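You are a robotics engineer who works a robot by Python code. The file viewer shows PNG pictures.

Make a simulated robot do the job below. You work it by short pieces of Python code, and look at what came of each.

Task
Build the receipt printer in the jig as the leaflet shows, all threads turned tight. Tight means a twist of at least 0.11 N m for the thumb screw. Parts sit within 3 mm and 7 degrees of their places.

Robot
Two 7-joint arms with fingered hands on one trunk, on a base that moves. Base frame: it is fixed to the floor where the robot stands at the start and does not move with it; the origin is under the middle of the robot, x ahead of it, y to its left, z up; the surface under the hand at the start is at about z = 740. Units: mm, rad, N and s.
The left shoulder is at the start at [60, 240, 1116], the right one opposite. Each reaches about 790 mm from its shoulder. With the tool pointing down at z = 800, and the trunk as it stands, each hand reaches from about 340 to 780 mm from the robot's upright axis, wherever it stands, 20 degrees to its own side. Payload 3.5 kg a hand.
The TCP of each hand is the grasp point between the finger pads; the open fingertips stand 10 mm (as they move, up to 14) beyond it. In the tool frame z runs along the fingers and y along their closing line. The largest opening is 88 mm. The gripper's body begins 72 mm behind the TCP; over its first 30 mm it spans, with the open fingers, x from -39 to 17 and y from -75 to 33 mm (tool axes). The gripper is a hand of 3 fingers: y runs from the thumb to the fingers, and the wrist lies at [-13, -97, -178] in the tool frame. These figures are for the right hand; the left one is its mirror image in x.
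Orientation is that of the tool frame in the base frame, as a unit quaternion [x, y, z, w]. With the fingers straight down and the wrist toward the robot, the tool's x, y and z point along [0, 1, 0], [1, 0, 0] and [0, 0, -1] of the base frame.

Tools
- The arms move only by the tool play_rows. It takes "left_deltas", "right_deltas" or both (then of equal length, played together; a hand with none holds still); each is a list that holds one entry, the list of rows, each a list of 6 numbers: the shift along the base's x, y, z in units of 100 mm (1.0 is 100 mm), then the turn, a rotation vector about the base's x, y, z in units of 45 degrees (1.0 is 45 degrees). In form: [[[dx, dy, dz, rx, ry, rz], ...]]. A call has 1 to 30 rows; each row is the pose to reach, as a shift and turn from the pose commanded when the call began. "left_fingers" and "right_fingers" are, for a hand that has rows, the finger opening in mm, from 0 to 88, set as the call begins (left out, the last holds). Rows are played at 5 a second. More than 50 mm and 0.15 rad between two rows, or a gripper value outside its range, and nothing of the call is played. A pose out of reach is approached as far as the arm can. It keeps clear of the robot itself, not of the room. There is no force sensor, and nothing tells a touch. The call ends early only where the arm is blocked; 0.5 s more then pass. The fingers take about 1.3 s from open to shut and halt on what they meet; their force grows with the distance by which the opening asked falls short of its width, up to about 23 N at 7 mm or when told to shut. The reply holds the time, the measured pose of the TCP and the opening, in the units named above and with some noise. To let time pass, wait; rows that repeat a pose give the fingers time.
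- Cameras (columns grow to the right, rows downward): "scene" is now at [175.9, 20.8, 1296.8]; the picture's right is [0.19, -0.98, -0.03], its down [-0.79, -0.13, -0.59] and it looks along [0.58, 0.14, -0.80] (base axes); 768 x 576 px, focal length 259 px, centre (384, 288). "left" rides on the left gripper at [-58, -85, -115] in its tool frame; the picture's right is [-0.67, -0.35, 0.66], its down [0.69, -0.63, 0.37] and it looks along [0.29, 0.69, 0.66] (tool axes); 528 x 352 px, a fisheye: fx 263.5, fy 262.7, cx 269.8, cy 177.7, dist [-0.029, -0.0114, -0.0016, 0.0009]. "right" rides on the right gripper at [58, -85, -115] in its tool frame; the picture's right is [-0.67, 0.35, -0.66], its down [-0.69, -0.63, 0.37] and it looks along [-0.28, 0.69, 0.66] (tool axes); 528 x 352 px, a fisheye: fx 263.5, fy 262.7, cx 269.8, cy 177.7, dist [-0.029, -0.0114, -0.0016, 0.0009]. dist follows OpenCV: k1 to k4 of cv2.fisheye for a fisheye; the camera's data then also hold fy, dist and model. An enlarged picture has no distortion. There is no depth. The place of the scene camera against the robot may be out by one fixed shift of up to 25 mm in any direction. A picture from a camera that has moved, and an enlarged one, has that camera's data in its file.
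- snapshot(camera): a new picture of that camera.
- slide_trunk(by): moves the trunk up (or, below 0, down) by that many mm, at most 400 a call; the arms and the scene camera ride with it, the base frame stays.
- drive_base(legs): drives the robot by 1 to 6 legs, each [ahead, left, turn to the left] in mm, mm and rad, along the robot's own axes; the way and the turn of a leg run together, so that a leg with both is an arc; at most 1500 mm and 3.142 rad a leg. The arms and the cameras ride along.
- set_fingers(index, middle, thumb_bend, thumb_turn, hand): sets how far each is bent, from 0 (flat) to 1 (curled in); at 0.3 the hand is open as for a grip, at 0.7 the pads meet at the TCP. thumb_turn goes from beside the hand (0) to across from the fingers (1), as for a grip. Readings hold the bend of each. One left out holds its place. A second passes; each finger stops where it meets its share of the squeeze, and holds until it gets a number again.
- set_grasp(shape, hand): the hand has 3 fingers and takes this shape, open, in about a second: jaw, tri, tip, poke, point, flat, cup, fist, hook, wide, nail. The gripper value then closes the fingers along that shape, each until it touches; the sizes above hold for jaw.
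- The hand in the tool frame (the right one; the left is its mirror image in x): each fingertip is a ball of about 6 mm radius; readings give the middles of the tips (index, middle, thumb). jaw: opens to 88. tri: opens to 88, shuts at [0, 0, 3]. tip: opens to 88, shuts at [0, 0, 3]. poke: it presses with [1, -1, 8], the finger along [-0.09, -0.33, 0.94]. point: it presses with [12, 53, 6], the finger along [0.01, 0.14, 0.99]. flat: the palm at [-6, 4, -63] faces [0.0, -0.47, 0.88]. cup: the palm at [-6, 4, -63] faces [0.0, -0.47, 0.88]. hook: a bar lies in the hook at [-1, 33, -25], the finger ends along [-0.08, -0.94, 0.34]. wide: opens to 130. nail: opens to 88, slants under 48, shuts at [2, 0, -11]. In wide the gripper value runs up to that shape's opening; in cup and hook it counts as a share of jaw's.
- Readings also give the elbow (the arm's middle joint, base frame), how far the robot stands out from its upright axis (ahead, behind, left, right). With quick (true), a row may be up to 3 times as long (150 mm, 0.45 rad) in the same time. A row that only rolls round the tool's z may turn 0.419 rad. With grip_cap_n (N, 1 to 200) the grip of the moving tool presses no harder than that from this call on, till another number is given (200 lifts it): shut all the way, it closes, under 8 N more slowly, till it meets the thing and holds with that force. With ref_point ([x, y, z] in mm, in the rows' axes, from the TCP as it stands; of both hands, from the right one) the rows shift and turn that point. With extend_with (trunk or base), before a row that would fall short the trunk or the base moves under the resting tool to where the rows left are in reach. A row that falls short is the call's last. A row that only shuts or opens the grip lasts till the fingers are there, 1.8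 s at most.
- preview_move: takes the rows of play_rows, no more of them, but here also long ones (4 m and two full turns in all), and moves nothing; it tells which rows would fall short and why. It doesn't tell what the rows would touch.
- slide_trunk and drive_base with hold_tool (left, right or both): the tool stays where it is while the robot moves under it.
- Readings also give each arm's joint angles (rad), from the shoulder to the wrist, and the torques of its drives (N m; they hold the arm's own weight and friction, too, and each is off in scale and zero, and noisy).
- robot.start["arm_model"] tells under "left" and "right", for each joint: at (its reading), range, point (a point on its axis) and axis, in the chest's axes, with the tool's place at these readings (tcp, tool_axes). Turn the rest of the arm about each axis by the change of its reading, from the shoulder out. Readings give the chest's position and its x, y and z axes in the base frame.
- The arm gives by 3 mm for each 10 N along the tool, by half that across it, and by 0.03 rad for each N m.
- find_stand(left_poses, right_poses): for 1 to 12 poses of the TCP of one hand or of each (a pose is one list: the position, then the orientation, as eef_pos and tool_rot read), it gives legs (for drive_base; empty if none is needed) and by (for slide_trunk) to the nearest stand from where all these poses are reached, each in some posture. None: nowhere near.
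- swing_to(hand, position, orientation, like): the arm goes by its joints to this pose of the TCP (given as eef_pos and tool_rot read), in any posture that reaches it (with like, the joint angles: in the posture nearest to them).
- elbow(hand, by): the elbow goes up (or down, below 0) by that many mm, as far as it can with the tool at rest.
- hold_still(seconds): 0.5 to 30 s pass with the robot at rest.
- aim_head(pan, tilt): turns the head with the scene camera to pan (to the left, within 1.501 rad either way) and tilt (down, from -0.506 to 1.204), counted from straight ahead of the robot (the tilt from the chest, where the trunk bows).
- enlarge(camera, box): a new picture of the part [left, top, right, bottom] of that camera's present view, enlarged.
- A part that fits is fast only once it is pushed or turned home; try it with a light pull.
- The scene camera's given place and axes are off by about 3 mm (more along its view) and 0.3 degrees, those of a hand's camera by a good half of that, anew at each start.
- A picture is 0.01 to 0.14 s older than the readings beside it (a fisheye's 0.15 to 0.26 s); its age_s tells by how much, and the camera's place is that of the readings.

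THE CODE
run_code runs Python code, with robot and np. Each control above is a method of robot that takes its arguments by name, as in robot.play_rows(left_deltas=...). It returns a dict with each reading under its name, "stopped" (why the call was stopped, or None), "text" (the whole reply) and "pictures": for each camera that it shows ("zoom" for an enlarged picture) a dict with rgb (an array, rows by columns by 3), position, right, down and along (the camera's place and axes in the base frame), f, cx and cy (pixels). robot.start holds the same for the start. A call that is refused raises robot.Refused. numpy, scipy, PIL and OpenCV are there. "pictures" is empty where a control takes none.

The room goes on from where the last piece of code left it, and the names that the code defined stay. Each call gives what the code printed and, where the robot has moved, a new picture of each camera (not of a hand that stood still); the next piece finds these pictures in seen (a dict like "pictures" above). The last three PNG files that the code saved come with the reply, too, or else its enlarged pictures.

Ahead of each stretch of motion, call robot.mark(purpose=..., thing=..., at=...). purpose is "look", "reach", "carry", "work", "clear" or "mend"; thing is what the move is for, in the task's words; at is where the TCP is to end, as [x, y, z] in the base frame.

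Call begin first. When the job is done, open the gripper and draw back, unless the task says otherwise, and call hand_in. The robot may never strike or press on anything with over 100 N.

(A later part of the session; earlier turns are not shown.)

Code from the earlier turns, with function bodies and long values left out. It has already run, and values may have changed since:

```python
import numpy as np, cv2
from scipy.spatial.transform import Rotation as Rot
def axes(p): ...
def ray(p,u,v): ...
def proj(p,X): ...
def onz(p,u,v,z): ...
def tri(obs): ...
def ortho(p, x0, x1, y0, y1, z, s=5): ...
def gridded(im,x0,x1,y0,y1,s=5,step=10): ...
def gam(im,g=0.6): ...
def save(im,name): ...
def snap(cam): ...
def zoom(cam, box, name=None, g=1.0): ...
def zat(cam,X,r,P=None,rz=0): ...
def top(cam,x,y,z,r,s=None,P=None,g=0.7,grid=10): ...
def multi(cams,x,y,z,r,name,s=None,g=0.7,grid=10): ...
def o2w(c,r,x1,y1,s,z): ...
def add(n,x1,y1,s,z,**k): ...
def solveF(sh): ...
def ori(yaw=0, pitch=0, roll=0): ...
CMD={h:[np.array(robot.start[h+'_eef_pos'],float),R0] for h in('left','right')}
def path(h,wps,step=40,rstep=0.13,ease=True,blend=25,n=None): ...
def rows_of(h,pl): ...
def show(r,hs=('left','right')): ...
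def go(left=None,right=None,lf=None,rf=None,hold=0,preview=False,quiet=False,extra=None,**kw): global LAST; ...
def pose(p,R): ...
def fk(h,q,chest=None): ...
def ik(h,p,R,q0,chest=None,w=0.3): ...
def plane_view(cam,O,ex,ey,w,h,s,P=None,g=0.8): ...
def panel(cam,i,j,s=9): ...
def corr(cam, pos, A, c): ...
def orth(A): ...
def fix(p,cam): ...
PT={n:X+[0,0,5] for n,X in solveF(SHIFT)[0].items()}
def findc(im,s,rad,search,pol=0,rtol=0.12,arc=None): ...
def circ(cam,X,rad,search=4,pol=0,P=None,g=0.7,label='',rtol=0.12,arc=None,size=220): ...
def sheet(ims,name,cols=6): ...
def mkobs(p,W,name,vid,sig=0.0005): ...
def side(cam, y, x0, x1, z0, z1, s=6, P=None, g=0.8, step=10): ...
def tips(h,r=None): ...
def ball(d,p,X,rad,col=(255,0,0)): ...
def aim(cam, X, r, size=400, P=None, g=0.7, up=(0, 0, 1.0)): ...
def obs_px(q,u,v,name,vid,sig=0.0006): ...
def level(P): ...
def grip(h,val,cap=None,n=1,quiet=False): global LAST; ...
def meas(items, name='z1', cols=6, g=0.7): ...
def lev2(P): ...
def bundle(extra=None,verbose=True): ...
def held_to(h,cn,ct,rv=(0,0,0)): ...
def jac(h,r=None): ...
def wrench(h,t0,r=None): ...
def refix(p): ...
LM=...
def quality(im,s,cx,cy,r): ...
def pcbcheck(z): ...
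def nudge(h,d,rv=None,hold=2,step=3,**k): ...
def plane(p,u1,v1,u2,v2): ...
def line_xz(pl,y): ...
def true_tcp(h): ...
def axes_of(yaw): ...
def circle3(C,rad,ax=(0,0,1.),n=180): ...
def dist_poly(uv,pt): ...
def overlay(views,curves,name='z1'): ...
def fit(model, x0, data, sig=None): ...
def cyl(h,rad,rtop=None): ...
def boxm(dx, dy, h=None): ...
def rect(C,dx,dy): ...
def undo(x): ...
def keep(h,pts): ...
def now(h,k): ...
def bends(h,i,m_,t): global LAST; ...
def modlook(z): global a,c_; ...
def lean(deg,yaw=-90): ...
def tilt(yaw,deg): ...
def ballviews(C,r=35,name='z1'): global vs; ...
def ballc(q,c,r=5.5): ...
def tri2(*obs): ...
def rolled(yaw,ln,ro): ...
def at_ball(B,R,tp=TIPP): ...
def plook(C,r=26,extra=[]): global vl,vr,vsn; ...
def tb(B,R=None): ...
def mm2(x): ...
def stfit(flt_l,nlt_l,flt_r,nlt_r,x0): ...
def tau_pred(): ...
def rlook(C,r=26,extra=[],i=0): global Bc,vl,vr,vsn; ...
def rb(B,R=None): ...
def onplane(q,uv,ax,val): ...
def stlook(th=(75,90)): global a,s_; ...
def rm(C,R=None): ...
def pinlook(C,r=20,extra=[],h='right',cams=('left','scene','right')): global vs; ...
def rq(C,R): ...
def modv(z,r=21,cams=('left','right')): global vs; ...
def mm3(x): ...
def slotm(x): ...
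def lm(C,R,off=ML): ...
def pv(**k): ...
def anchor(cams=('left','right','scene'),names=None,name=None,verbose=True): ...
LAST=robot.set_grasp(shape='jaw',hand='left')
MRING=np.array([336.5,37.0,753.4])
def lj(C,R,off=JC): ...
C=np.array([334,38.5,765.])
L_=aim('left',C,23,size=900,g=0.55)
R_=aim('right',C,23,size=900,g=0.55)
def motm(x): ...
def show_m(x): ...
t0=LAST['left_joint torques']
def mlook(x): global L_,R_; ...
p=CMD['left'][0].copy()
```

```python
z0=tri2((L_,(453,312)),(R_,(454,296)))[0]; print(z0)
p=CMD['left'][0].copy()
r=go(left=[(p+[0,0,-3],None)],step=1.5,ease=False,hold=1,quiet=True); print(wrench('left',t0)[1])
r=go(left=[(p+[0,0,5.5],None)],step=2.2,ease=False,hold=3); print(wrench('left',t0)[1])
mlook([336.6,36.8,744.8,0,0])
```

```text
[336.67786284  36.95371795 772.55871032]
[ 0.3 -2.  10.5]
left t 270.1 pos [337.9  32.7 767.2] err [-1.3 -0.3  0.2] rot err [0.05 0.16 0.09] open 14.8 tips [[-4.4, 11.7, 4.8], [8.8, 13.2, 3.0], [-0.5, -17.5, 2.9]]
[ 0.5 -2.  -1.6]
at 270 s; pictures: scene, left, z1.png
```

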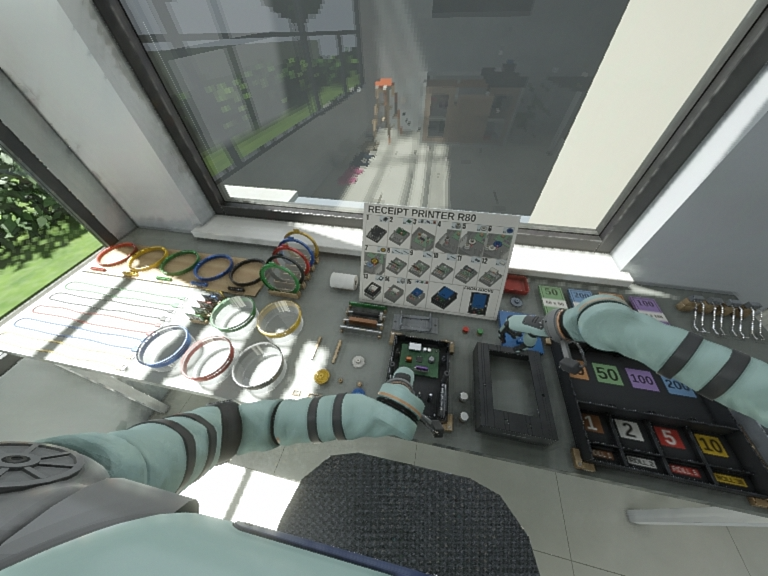

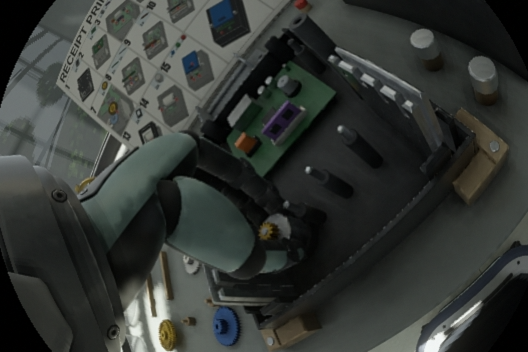

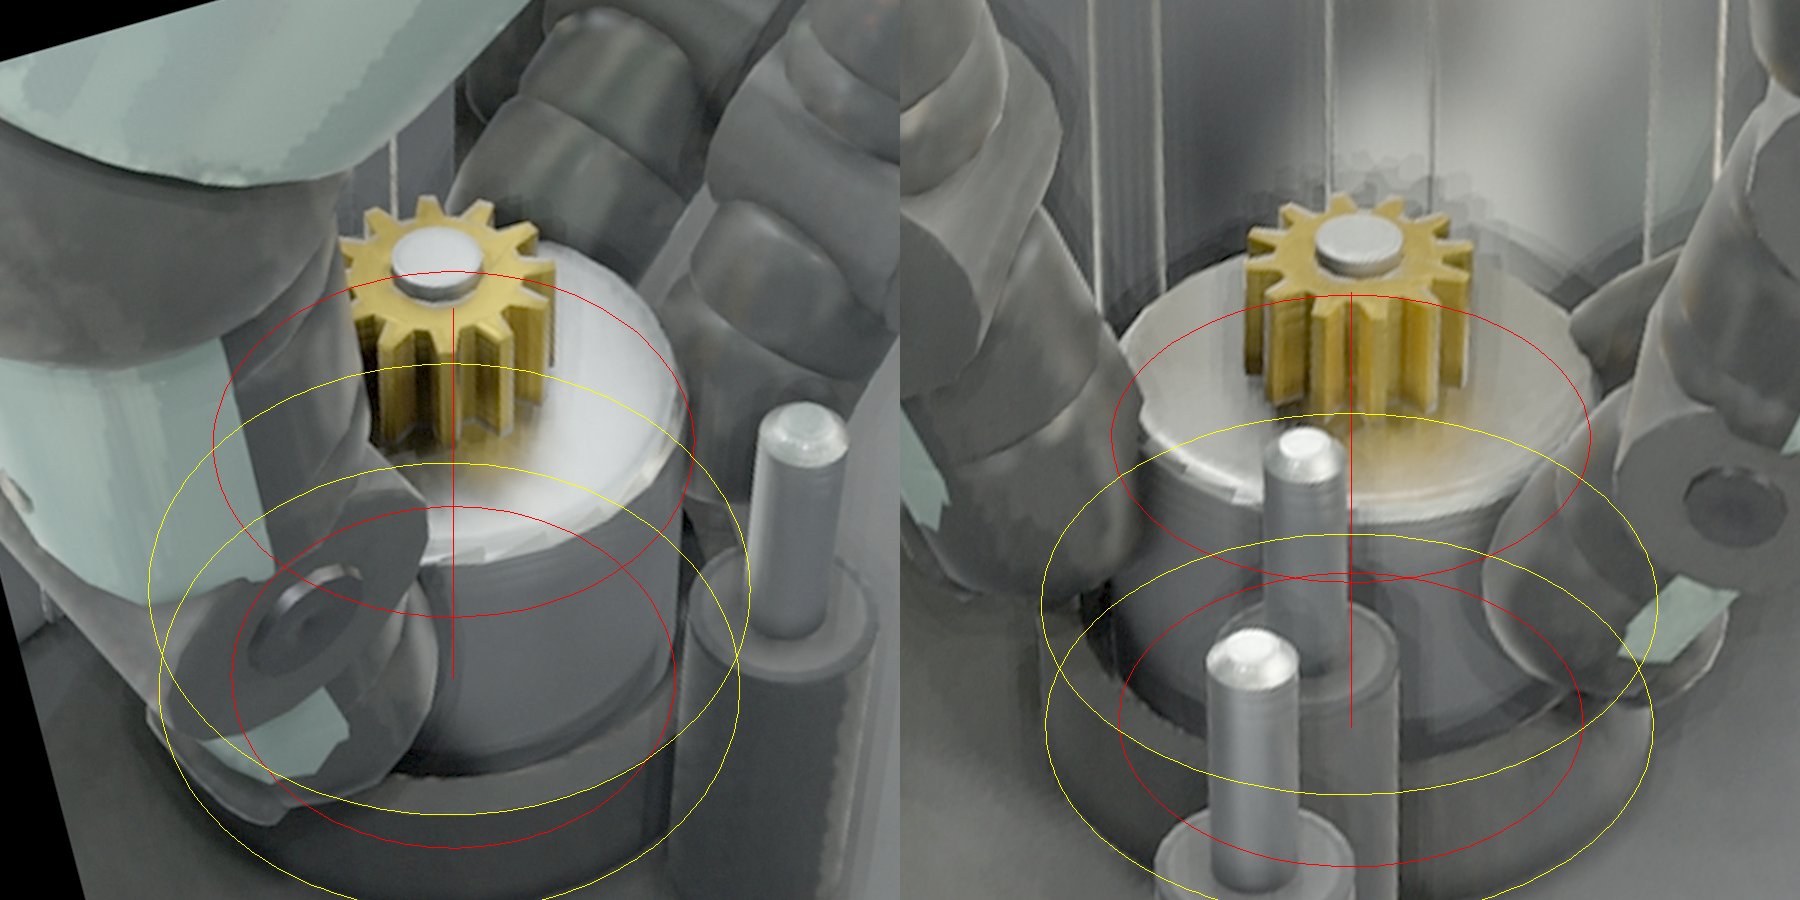

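```python
pm=p+[0,-0.8,0]
r=go(left=[(pm+[0,0,1],None)],step=2.2,ease=False,lf=0,hold=1,quiet=True,extra=dict(grip_cap_n=22)); print(wrench('left',t0)[1])
for k in range(1,6):
    r=go(left=[(pm+[0,0,1-3.2*k],None)],step=1.6,ease=False,quiet=True); F=wrench('left',t0)[1]; print(k,F,r['left_eef_pos'])
    if F[2]>25: break
r=go(left=[(pm+[0,0,0],None)],step=4,ease=False,quiet=True); print(wrench('left',t0)[1])
r=go(left=[(pm+[0,0,4.5],None)],step=1.6,ease=False,lf=0,hold=3,extra=dict(grip_cap_n=6)); print(wrench('left',t0)[1])
mlook([336.6,36.8,744.6,0,0])
```

```text
[ 1.  -3.7  3.4]
1 [ 1.6 -5.1 10.1] [339.9, 30.4, 763.0]
2 [-2.6 -3.8 16.7] [337.7, 29.7, 762.1]
3 [-3.2 -0.6 23.7] [337.5, 29.4, 761.8]
4 [-3.  -1.1 34.1] [337.4, 29.4, 761.7]
[-2.  -4.1  4.2]
left t 276.1 pos [339.8  29.9 767.3] err [ 0.6 -2.3  1.3] rot err [-0.03  0.08  0.08] open 13.5 tips [[-5.3, 7.1, 2.2], [9.3, 15.3, 3.9], [-1.3, -15.5, 3.2]]
[ 0.3 -4.5  0.6]
at 276 s; pictures: scene, z1.png
```

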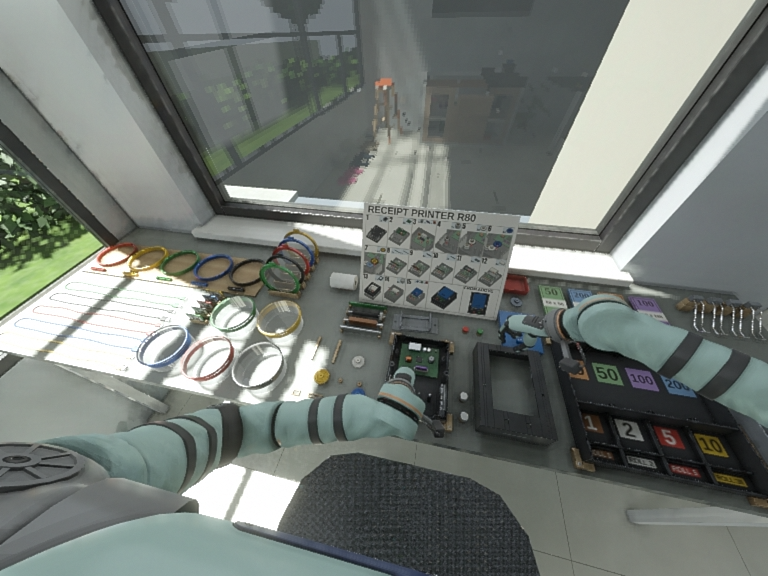

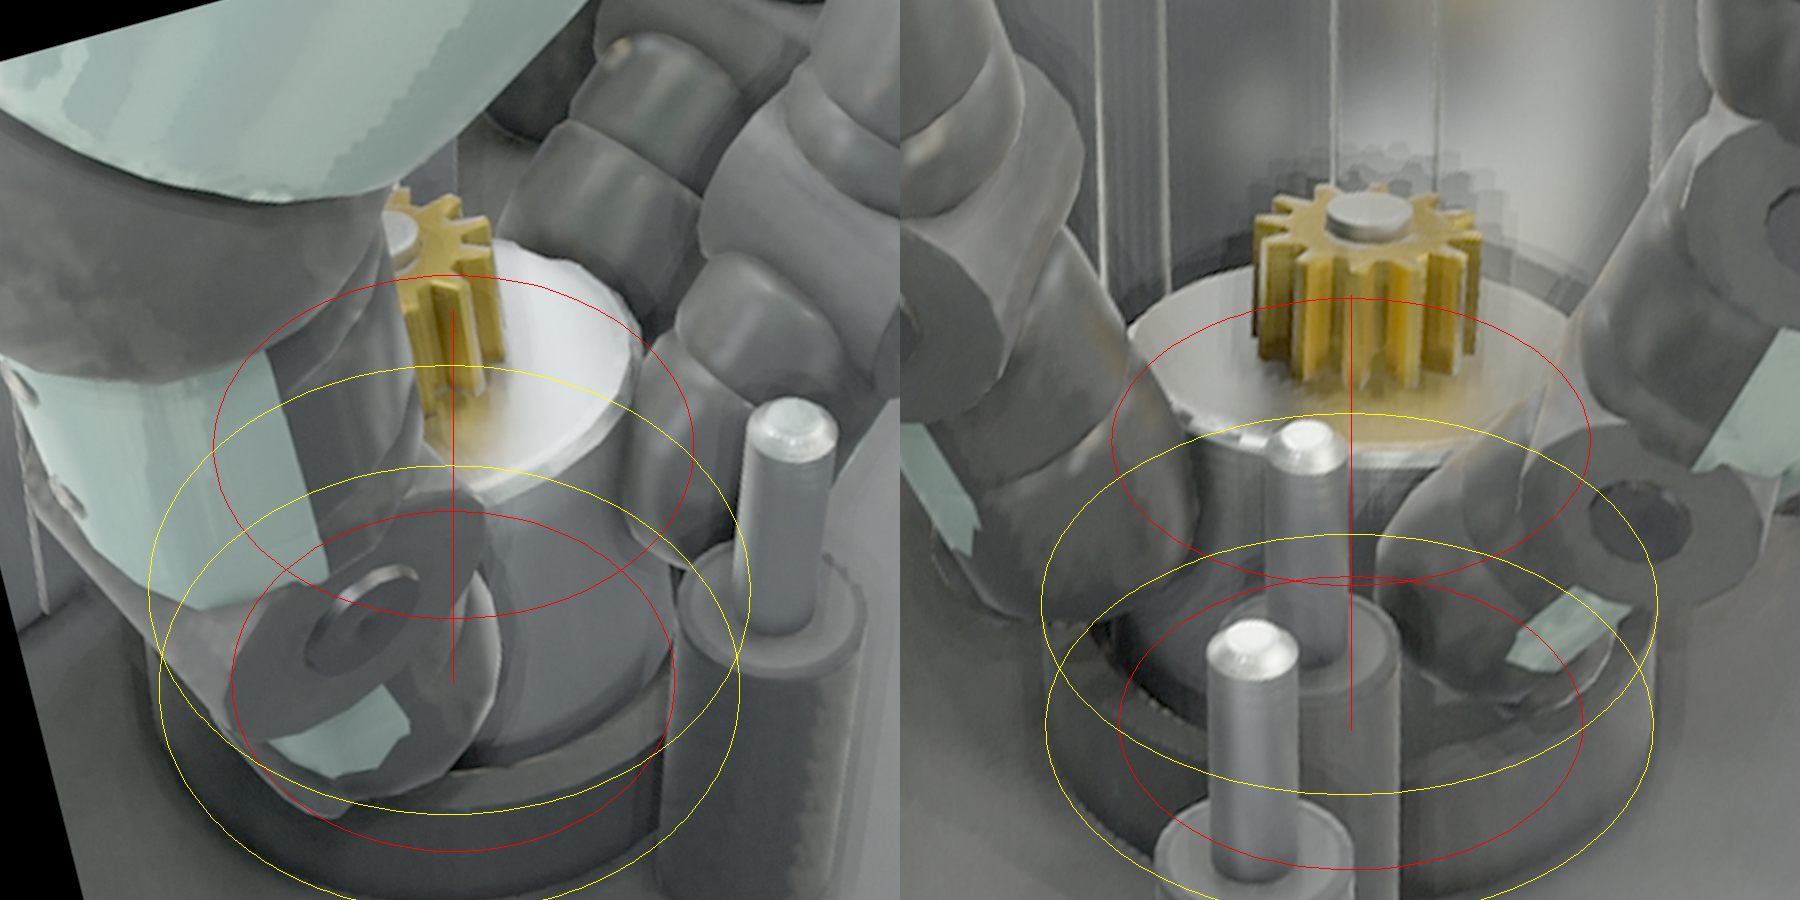

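```python
robot.mark(purpose="mend",thing="motor",at=list((pm+[0,1,1.5]).round()))
r=go(left=[(pm+[0,0.8,2],None)],step=1.3,ease=False,quiet=True)
grip('left',33,n=3)
mlook([336.6,37.3,744.6,0,0])
```

```text
left t 278.6 pos [338.8  31.8 763.8] err [-0.4 -1.2  0.3] rot err [ 0.05 -0.    0.08] open 34.4 tips [[-5.5, 23.4, 3.1], [10.1, 22.7, 3.6], [-0.3, -24.3, 1.8]]
at 279 s; pictures: scene, left, z1.png
```

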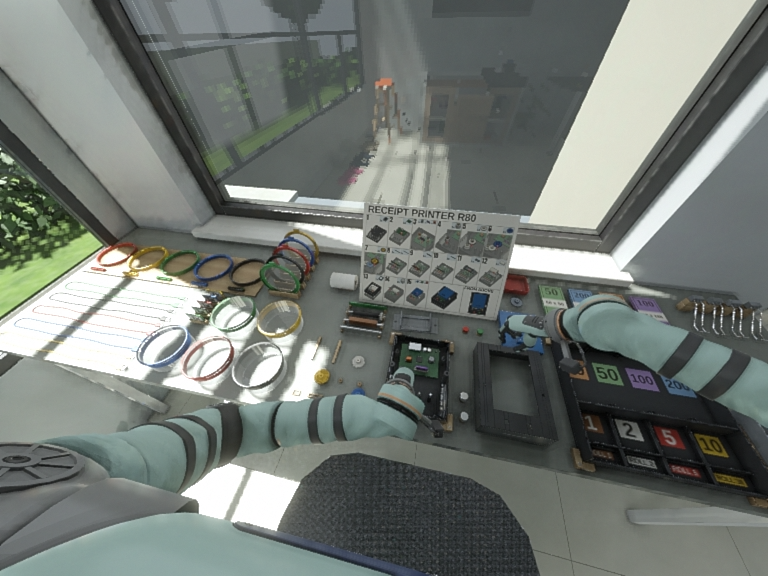

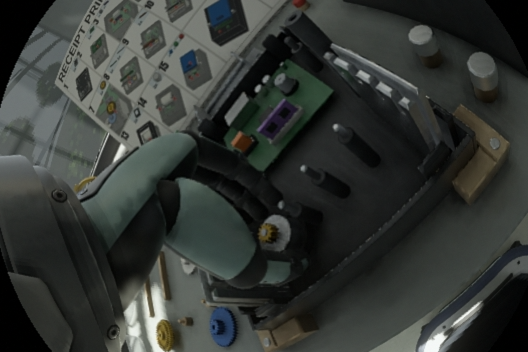

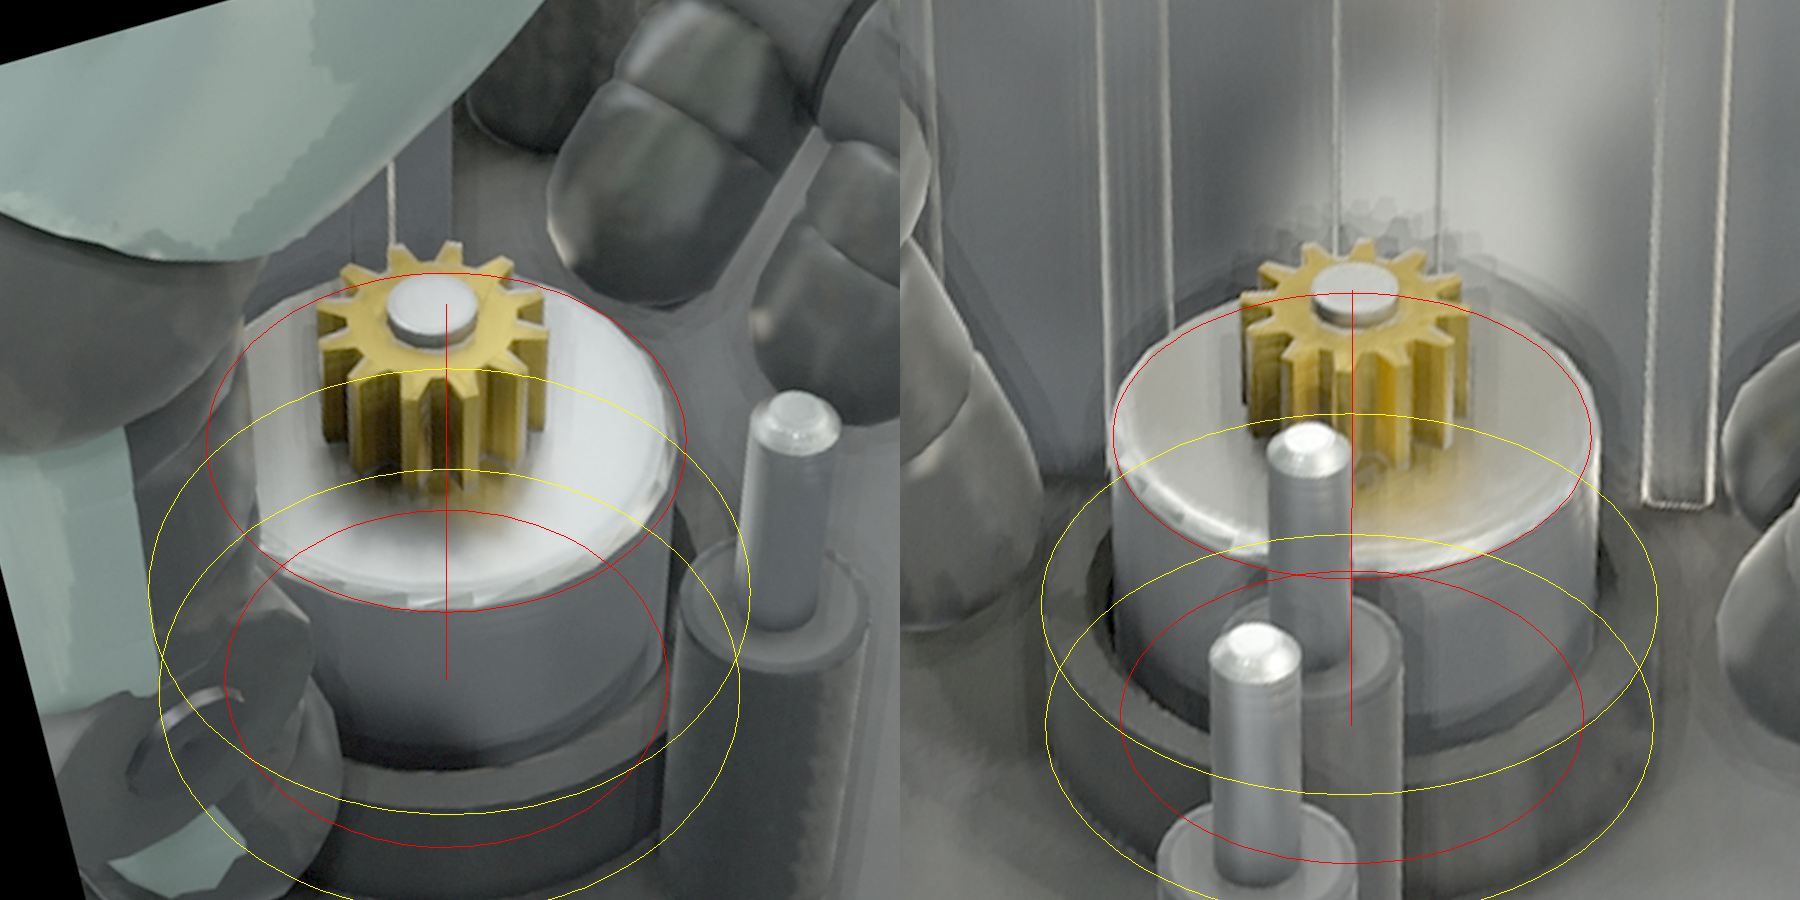

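```python
P=snap('scene'); save(P['rgb'],'z0')
print(LAST['left_eef_pos'],LAST['left_joints'] if 'left_joints' in LAST else list(LAST.keys()))
```

```text
[338.8, 31.8, 763.8] ['stopped', 'text', 'clock', 'left_eef_pos', 'left_tool_rot', 'left_opening', 'left_shape', 'left_bend', 'left_fingertips', 'left_joint angles', 'left_joint torques', 'left_elbow', 'right_eef_pos', 'right_tool_rot', 'right_opening', 'right_shape', 'right_bend', 'right_fingertips', 'right_joint angles', 'right_joint torques', 'right_elbow', "left joints allow a turn about the tool's z of", 'trunk travel left (down, up)', 'robot x, y, heading', 'stands out', 'chest position', 'chest axes', 'head pan, tilt', 'pictures']
at 279 s; pictures: z0.png
```

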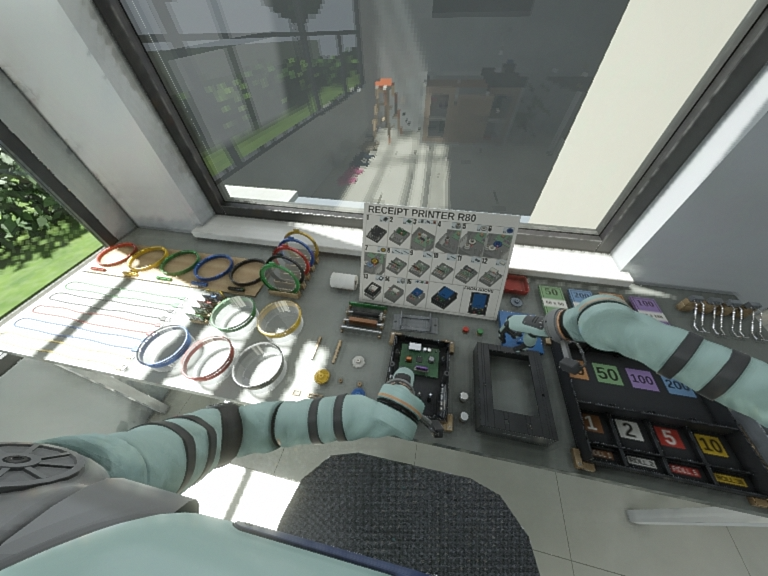

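```python
a=zoom('scene',[432,222,518,268]); save(gam(a['rgb'],0.9),'z1'); print(a['rgb'].shape)
a=zoom('scene',[360,242,436,285]); save(gam(a['rgb'],0.9),'z2')
im,p=top('scene',370,185,750,70); save(im,'z3')
```

```text
(576, 768, 3)
at 279 s; pictures: z1.png, z2.png, z3.png
```

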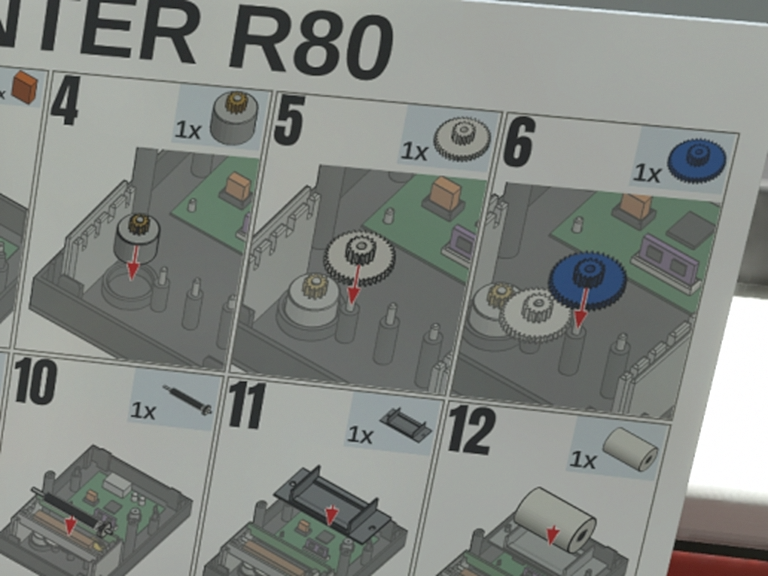

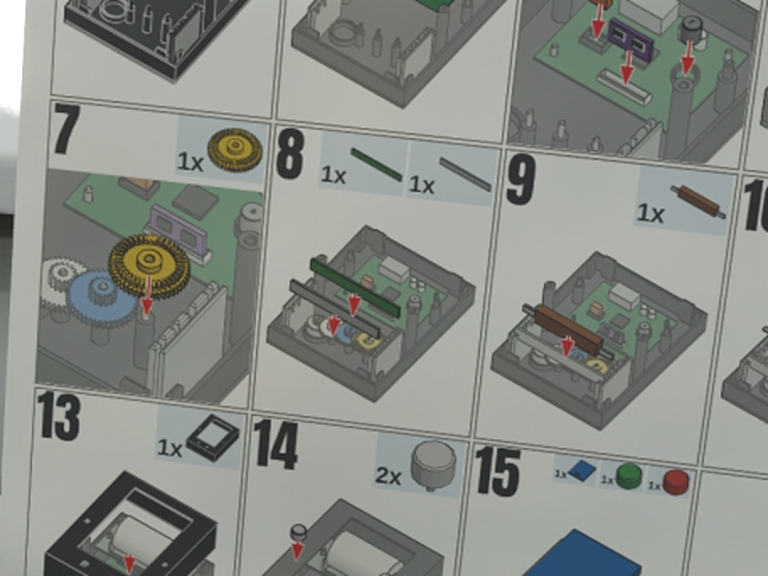

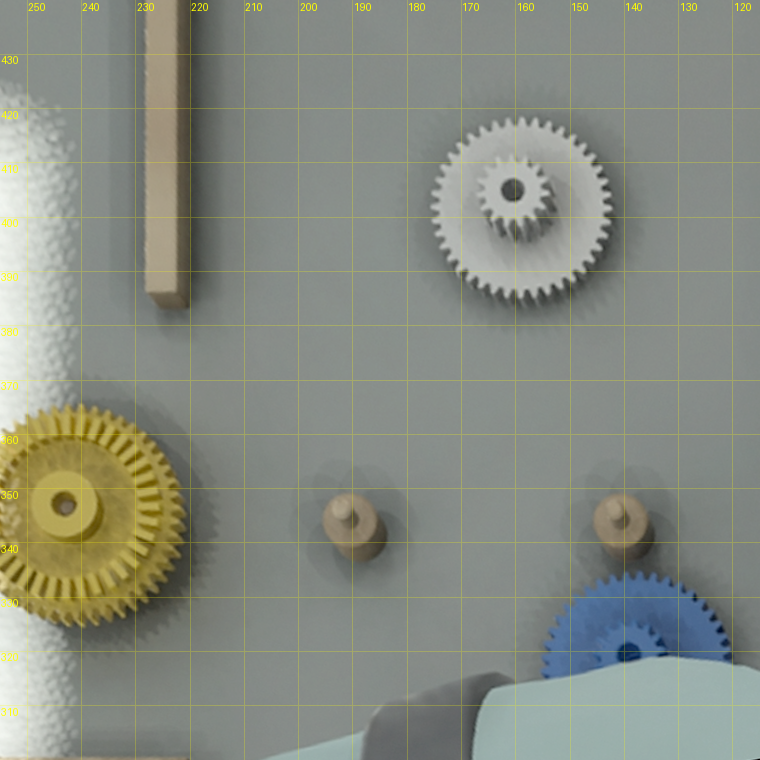

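```python
Pr=snap('right'); Pl=snap('left')
save(np.vstack([gam(Pr['rgb'],0.8),gam(Pl['rgb'],0.8)]),'z1')
tr=tips('right'); tl=tips('left'); print(tr.round(1),tl.round(1))
q=aim('right',(tr[0]+tr[2])/2,30,600); q2=aim('scene',(tr[0]+tr[2])/2+[0,0,10],40,600)
save(np.hstack([q['rgb'],q2['rgb']]),'z2')
q=aim('right',[336.5,20,770],45,700); save(q['rgb'],'z3')
```

```text
[[ 470.5 -184.9  845.9]
 [ 464.4 -205.   889.4]
 [ 452.8 -210.6  848.2]] [[362.2  26.6 760.3]
 [361.5  42.2 760.9]
 [314.5  31.6 762. ]]
at 279 s; pictures: z1.png, z2.png, z3.png
```

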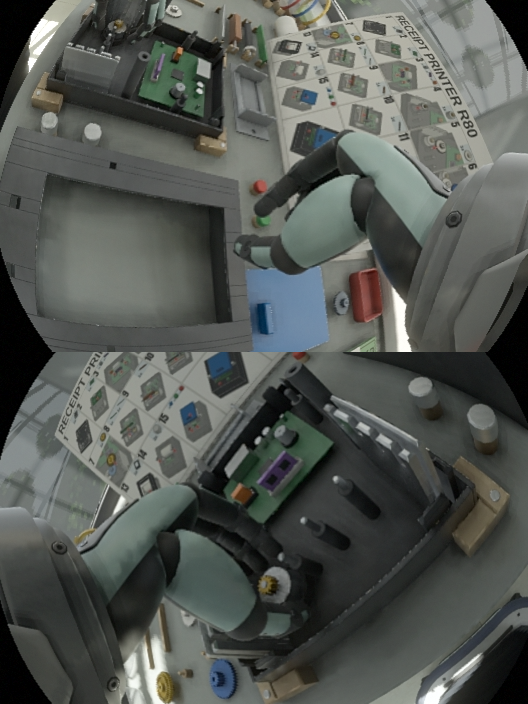

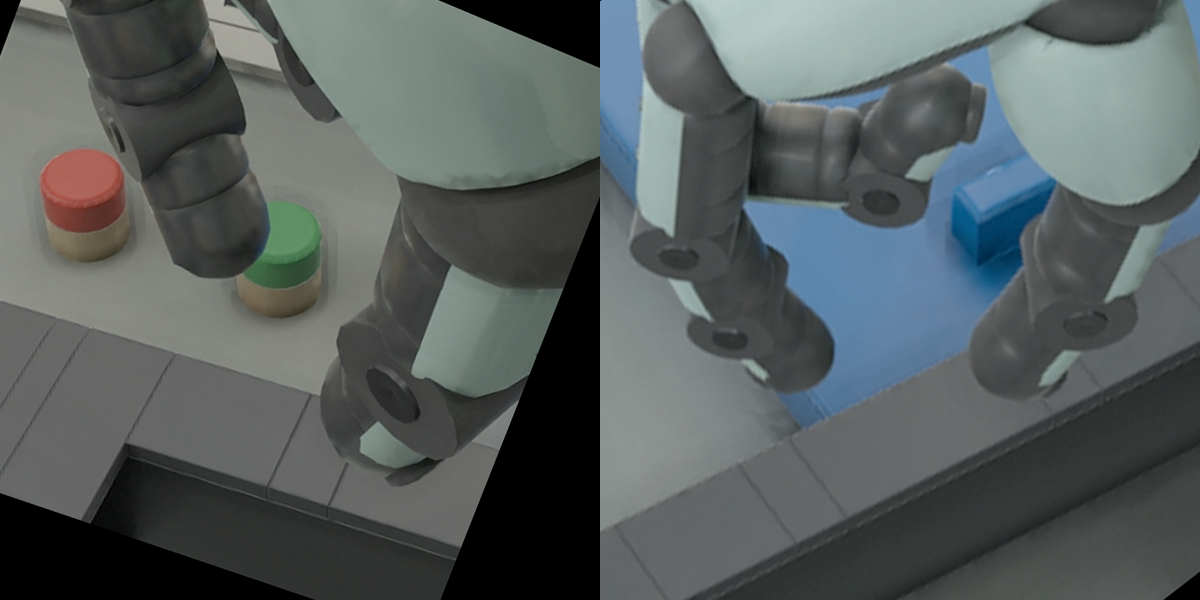

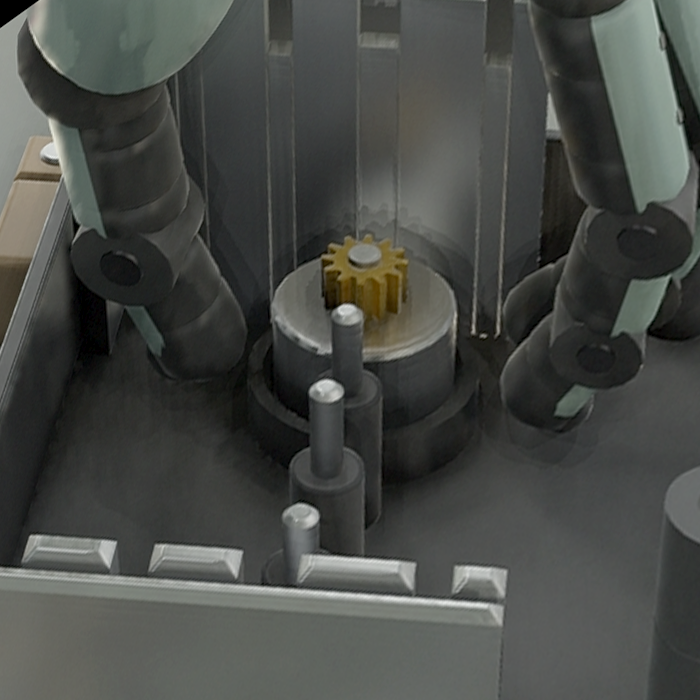

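```python
W=PT['white']
wp=[(np.array([339.2,31.5,810]),None),(np.array([342,35,850]),ori(0)),(np.array([385,120,850]),ori(0)),(np.array([W[0],W[1]+1,800]),ori(0))]
ok=pv(left=wp)
if ok:
    robot.mark(purpose='clear',thing='motor',at=[342,35,850])
    robot.mark(purpose='reach',thing='white gear',at=[W[0],W[1]+1,800])
    go(left=wp,hold=1)
    LAST=robot.set_grasp(shape='nail',hand='left'); show(LAST,['left'])
```

```text
every row is in reach
left t 281.1 pos [403.1 162.1 799.4] err [-1.6  0.7 -0.6] rot err [0.16 0.   0.  ] open 34.4 tips [[-5.5, 23.4, 3.1], [10.1, 22.7, 3.6], [-0.3, -24.3, 1.8]]
left t 282.0 pos [403.1 162.  799.4] err [-1.6  0.6 -0.6] rot err [0.16 0.   0.  ] open 77.0 tips [[0.7, 48.8, 2.5], [7.5, -2.9, -38.6], [-0.8, -48.7, 1.3]]
at 282 s; pictures: scene, left
```

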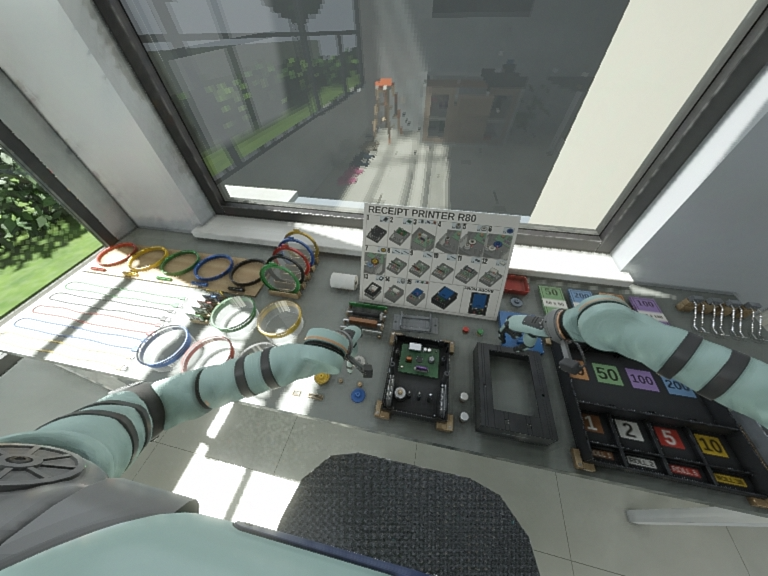

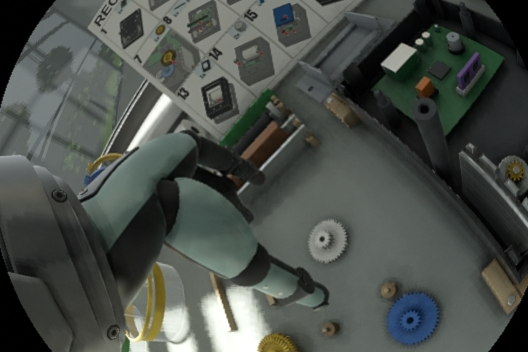

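```python
anchor(names=['nailBR','nailFL','nailFR','crR','white','blue','screwA','screwB','yellow'],name='z2')
o,_=meas([('postL',PT['postL'],6,-1,['right','scene','left'],3),('postR',PT['postR'],6,-1,['right','scene'],3),
 ('ax1',PT['ax1'],1.2,-1,['right','scene'],2),('ax2',PT['ax2'],1.2,-1,['right','scene'],2),('ax3',PT['ax3'],1.2,-1,['right','scene'],2),
 ('shaft',np.array([336.8,38,772.5]),1.5,-1,['right','scene','left'],2)])
print(LM)
```

```text
left anchors ['nailFL', 'white', 'blue'] corr [-0.35 -0.94 -0.78] [1.  0.5 0.5] res [0.09 0.03 0.07]
right anchors ['nailBR', 'nailFL', 'crR', 'white', 'screwA', 'screwB'] corr [-1.35 -0.59 -0.2 ] [ 0.5 -0.2  0.1] res [0.03 0.07 0.01 0.04 0.07 0.05]
scene anchors ['nailBR', 'nailFL', 'nailFR', 'crR', 'blue', 'screwA', 'screwB', 'yellow'] corr [-0.03  0.3  -0.17] [ 0.3 -0.2 -0.2] res [0.11 0.03 0.11 0.11 0.09 0.02 0.06 0.01]
postL tri [379.7   64.42 818.2 ] [0.18, 0.21, 0.21] | at z 818.3 r(379.88 64.31 r5.75) s(379.58 64.61 r6.03) l(379.56 64.26 r5.89)
postR tri [379.41 -61.51 818.31] [0.08, 0.08] | at z 818.2 r(379.50 -61.33 r6.00) s(379.37 -61.54 r5.98)
ax1 tri [336.33  16.62 779.08] [0.03, 0.03] | at z 779.0 r(336.29 16.65 r1.12) s(336.37 16.63 r1.23)
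ax2 tri [336.3   -6.38 785.1 ] [0.03, 0.03] | at z 785.1 r(336.28 -6.36 r1.10) s(336.34 -6.37 r1.25)
ax3 tri [336.27 -31.4  787.63] [0.0, 0.0] | at z 787.6 r(336.26 -31.37 r1.10) s(336.28 -31.40 r1.25)
shaft tri [336.29  37.94 771.96] [0.31, 0.38, 0.67] | at z 772.5 r(336.05 37.21 r1.32) s(335.70 37.98 r1.53) l(336.89 38.10 r1.77)
{'postL': (6, 0), 'postR': (6, 0), 'nailBR': (2.5, -1), 'nailFL': (2.5, -1), 'nailFR': (2.5, -1), 'crR': (3.45, 1), 'white': (2.25, 1), 'blue': (2.25, 1), 'screwA': (7.85, -1), 'screwB': (7.85, -1), 'yellow': (2.28, 1)}
at 282 s; pictures: z2.png, z1.png
```

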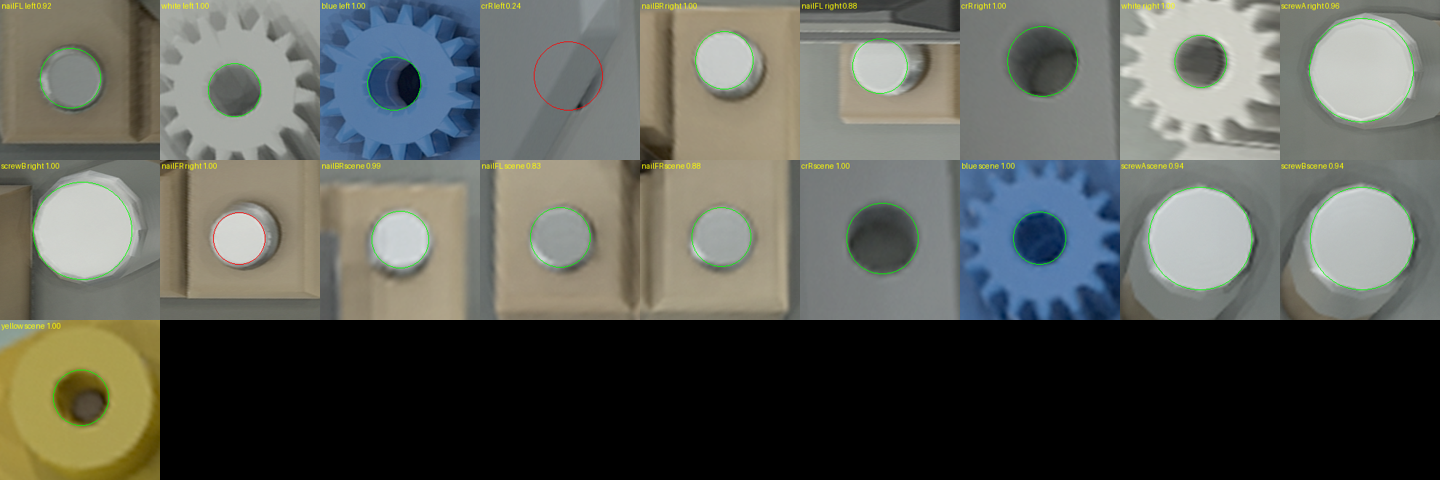

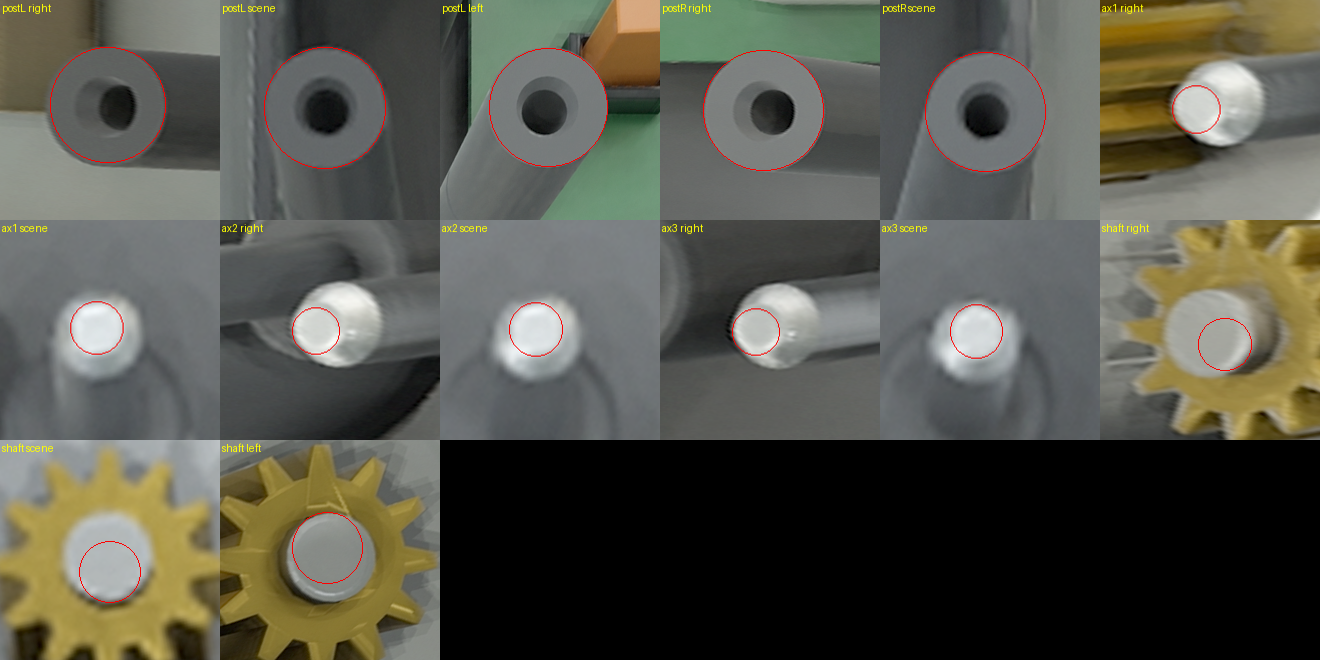

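```python
for k in ('postL','postR','ax1','ax2','ax3'): PT[k]=o[k].copy()
PT['postL']=np.array([379.6,64.45,818.25]); PT['postR']=np.array([379.45,-61.5,818.25])
def teeth(cam,C,r0,r1,Ns,arc=None,s=14,P=None,chan=None):
    C=np.asarray(C,float); r=r1+2; p=zat(cam,C,r,P); im=ortho(p,C[0]-r,C[0]+r,C[1]-r,C[1]+r,C[2],s)
    th=np.radians(np.arange(0,360,0.25)); rr=np.linspace(r0,r1,8)
    X=C+np.stack([rr[:,None]*np.cos(th),rr[:,None]*np.sin(th),0*rr[:,None]*th],-1); uv=proj(p,X).astype(np.float32)
    g=cv2.remap(p['rgb'].astype(np.float32),uv[...,0],uv[...,1],cv2.INTER_LINEAR); g=(g@np.array(chan if chan is not None else [1/3]*3)).mean(0)
    m=np.ones(len(th),bool) if arc is None else (np.abs((np.degrees(th)-arc[0]+180)%360-180)<arc[1])
    from scipy.ndimage import gaussian_filter1d
    res=[]
    for N in Ns:
        gg=g-gaussian_filter1d(g,1440/N*0.6,mode='wrap'); c=(gg*np.exp(1j*N*th))[m].mean(); res.append((abs(c),N,np.degrees(np.angle(c))/N))
    a,N,ph=max(res); print(cam,'N',N,'amp %.1f'%a,'tooth at %.2f deg (pitch %.2f)'%(ph,360/N))
    return gam(im,.7),N,ph
ims=[]
o2,_=meas([('shaft',np.array([336.3,38,772.5]),2.15,-1,['right','scene','left'],1.5)],name='z2'); MS=o2['shaft']
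for cam in('scene','left'):
    ims.append(teeth(cam,[MS[0],MS[1],771],4.3,5.2,range(10,15),s=30,chan=[1,0,-1])[0])
ims.append(teeth('left',[*PT['white'][:2],744.2],16,17,range(40,50))[0])
ims.append(teeth('left',PT['white'],5.9,6.6,range(12,20),s=30)[0])
for cam in('scene','left'):
    ims.append(teeth(cam,[*PT['blue'][:2],744.5],16.4,17.4,range(40,50),chan=[-1,0,1])[0])
ims.append(teeth('left',PT['blue'],5.9,6.6,range(12,20),s=30)[0])
sheet([cv2.resize(i,(380,380)) for i in ims],'z1',4)
```

```text
shaft tri [336.52  38.05 772.51] [0.13, 0.09, 0.13] | at z 772.5 r(336.65 38.03 r2.20) s(336.49 38.13 r2.18) l(336.42 37.95 r2.20)
scene N 12 amp 20.9 tooth at -0.03 deg (pitch 30.00)
left N 12 amp 16.2 tooth at -0.03 deg (pitch 30.00)
left N 41 amp 15.4 tooth at -4.09 deg (pitch 8.78)
left N 15 amp 17.8 tooth at 1.42 deg (pitch 24.00)
scene N 42 amp 12.4 tooth at -2.08 deg (pitch 8.57)
left N 42 amp 16.3 tooth at -2.09 deg (pitch 8.57)
left N 15 amp 9.1 tooth at -9.43 deg (pitch 24.00)
at 282 s; pictures: z2.png, z1.png
```

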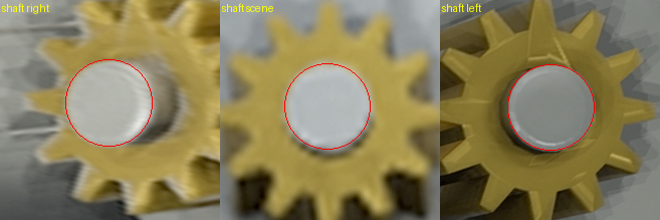

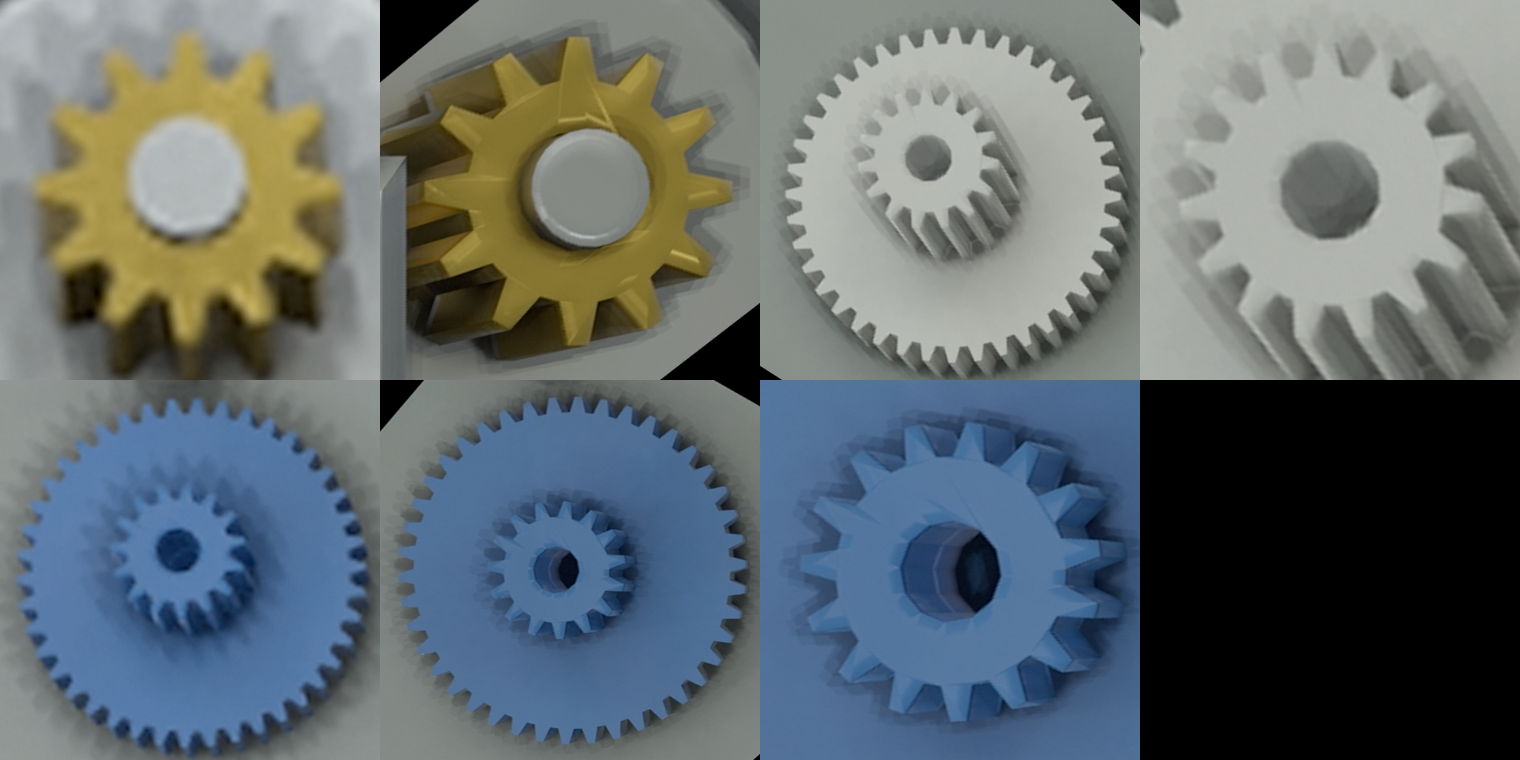

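```python
robot.mark(purpose='reach',thing='white gear',at=[W[0],W[1],740])
go(left=[(np.array([W[0]+1,W[1]+0.5,757]),ori(0))],lf=44,hold=3,step=15)
anchor(cams=('left','right','scene'))
T=true_tcp('left'); print(T.round(1), (tips('left')-LAST['left_eef_pos']+T).round(1))
vs=[aim(c,[W[0],W[1],750],40,600) for c in('left','right')]
tp=tips('left')-LAST['left_eef_pos']+T
overlay(vs,[(circle3([W[0],W[1],744.2],17.2),(255,0,0))]+[(circle3(tp[i],6,vs[0]['along']),(0,255,0)) for i in(0,2)]+[(circle3(tp[i],6,vs[1]['along']),(0,255,255)) for i in(0,2)])
```

```text
left t 283.8 pos [405.4 159.6 757.9] err [-0.3 -1.3  0.9] rot err [0.16 0.   0.  ] open 42.9 tips [[-0.1, 27.5, -10.4], [7.9, -3.2, -39.6], [-0.2, -29.6, -10.9]]
left anchors ['postL', 'white', 'blue'] corr [ 0.43  0.03 -1.6 ] [0.1 0.3 0.4] res [0.03 0.01 0.03]
right anchors ['postR', 'nailBR', 'nailFL', 'crR', 'white', 'screwA', 'screwB'] corr [-1.33 -0.54 -0.05] [0.8 0.  0.2] res [0.04 0.04 0.06 0.01 0.02 0.06 0.04]
scene anchors ['postL', 'postR', 'nailBR', 'nailFL', 'nailFR', 'crR', 'blue', 'screwA', 'screwB'] corr [ 0.01  0.21 -0.02] [ 0.2 -0.2 -0.2] res [0.09 0.08 0.11 0.   0.16 0.1  0.05 0.02 0.04]
[404.1 158.8 758.6] [[431.6 158.7 769. ]
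 [400.9 166.6 798.3]
 [374.5 158.6 769.5]]
at 284 s; pictures: scene, left, z1.png
```

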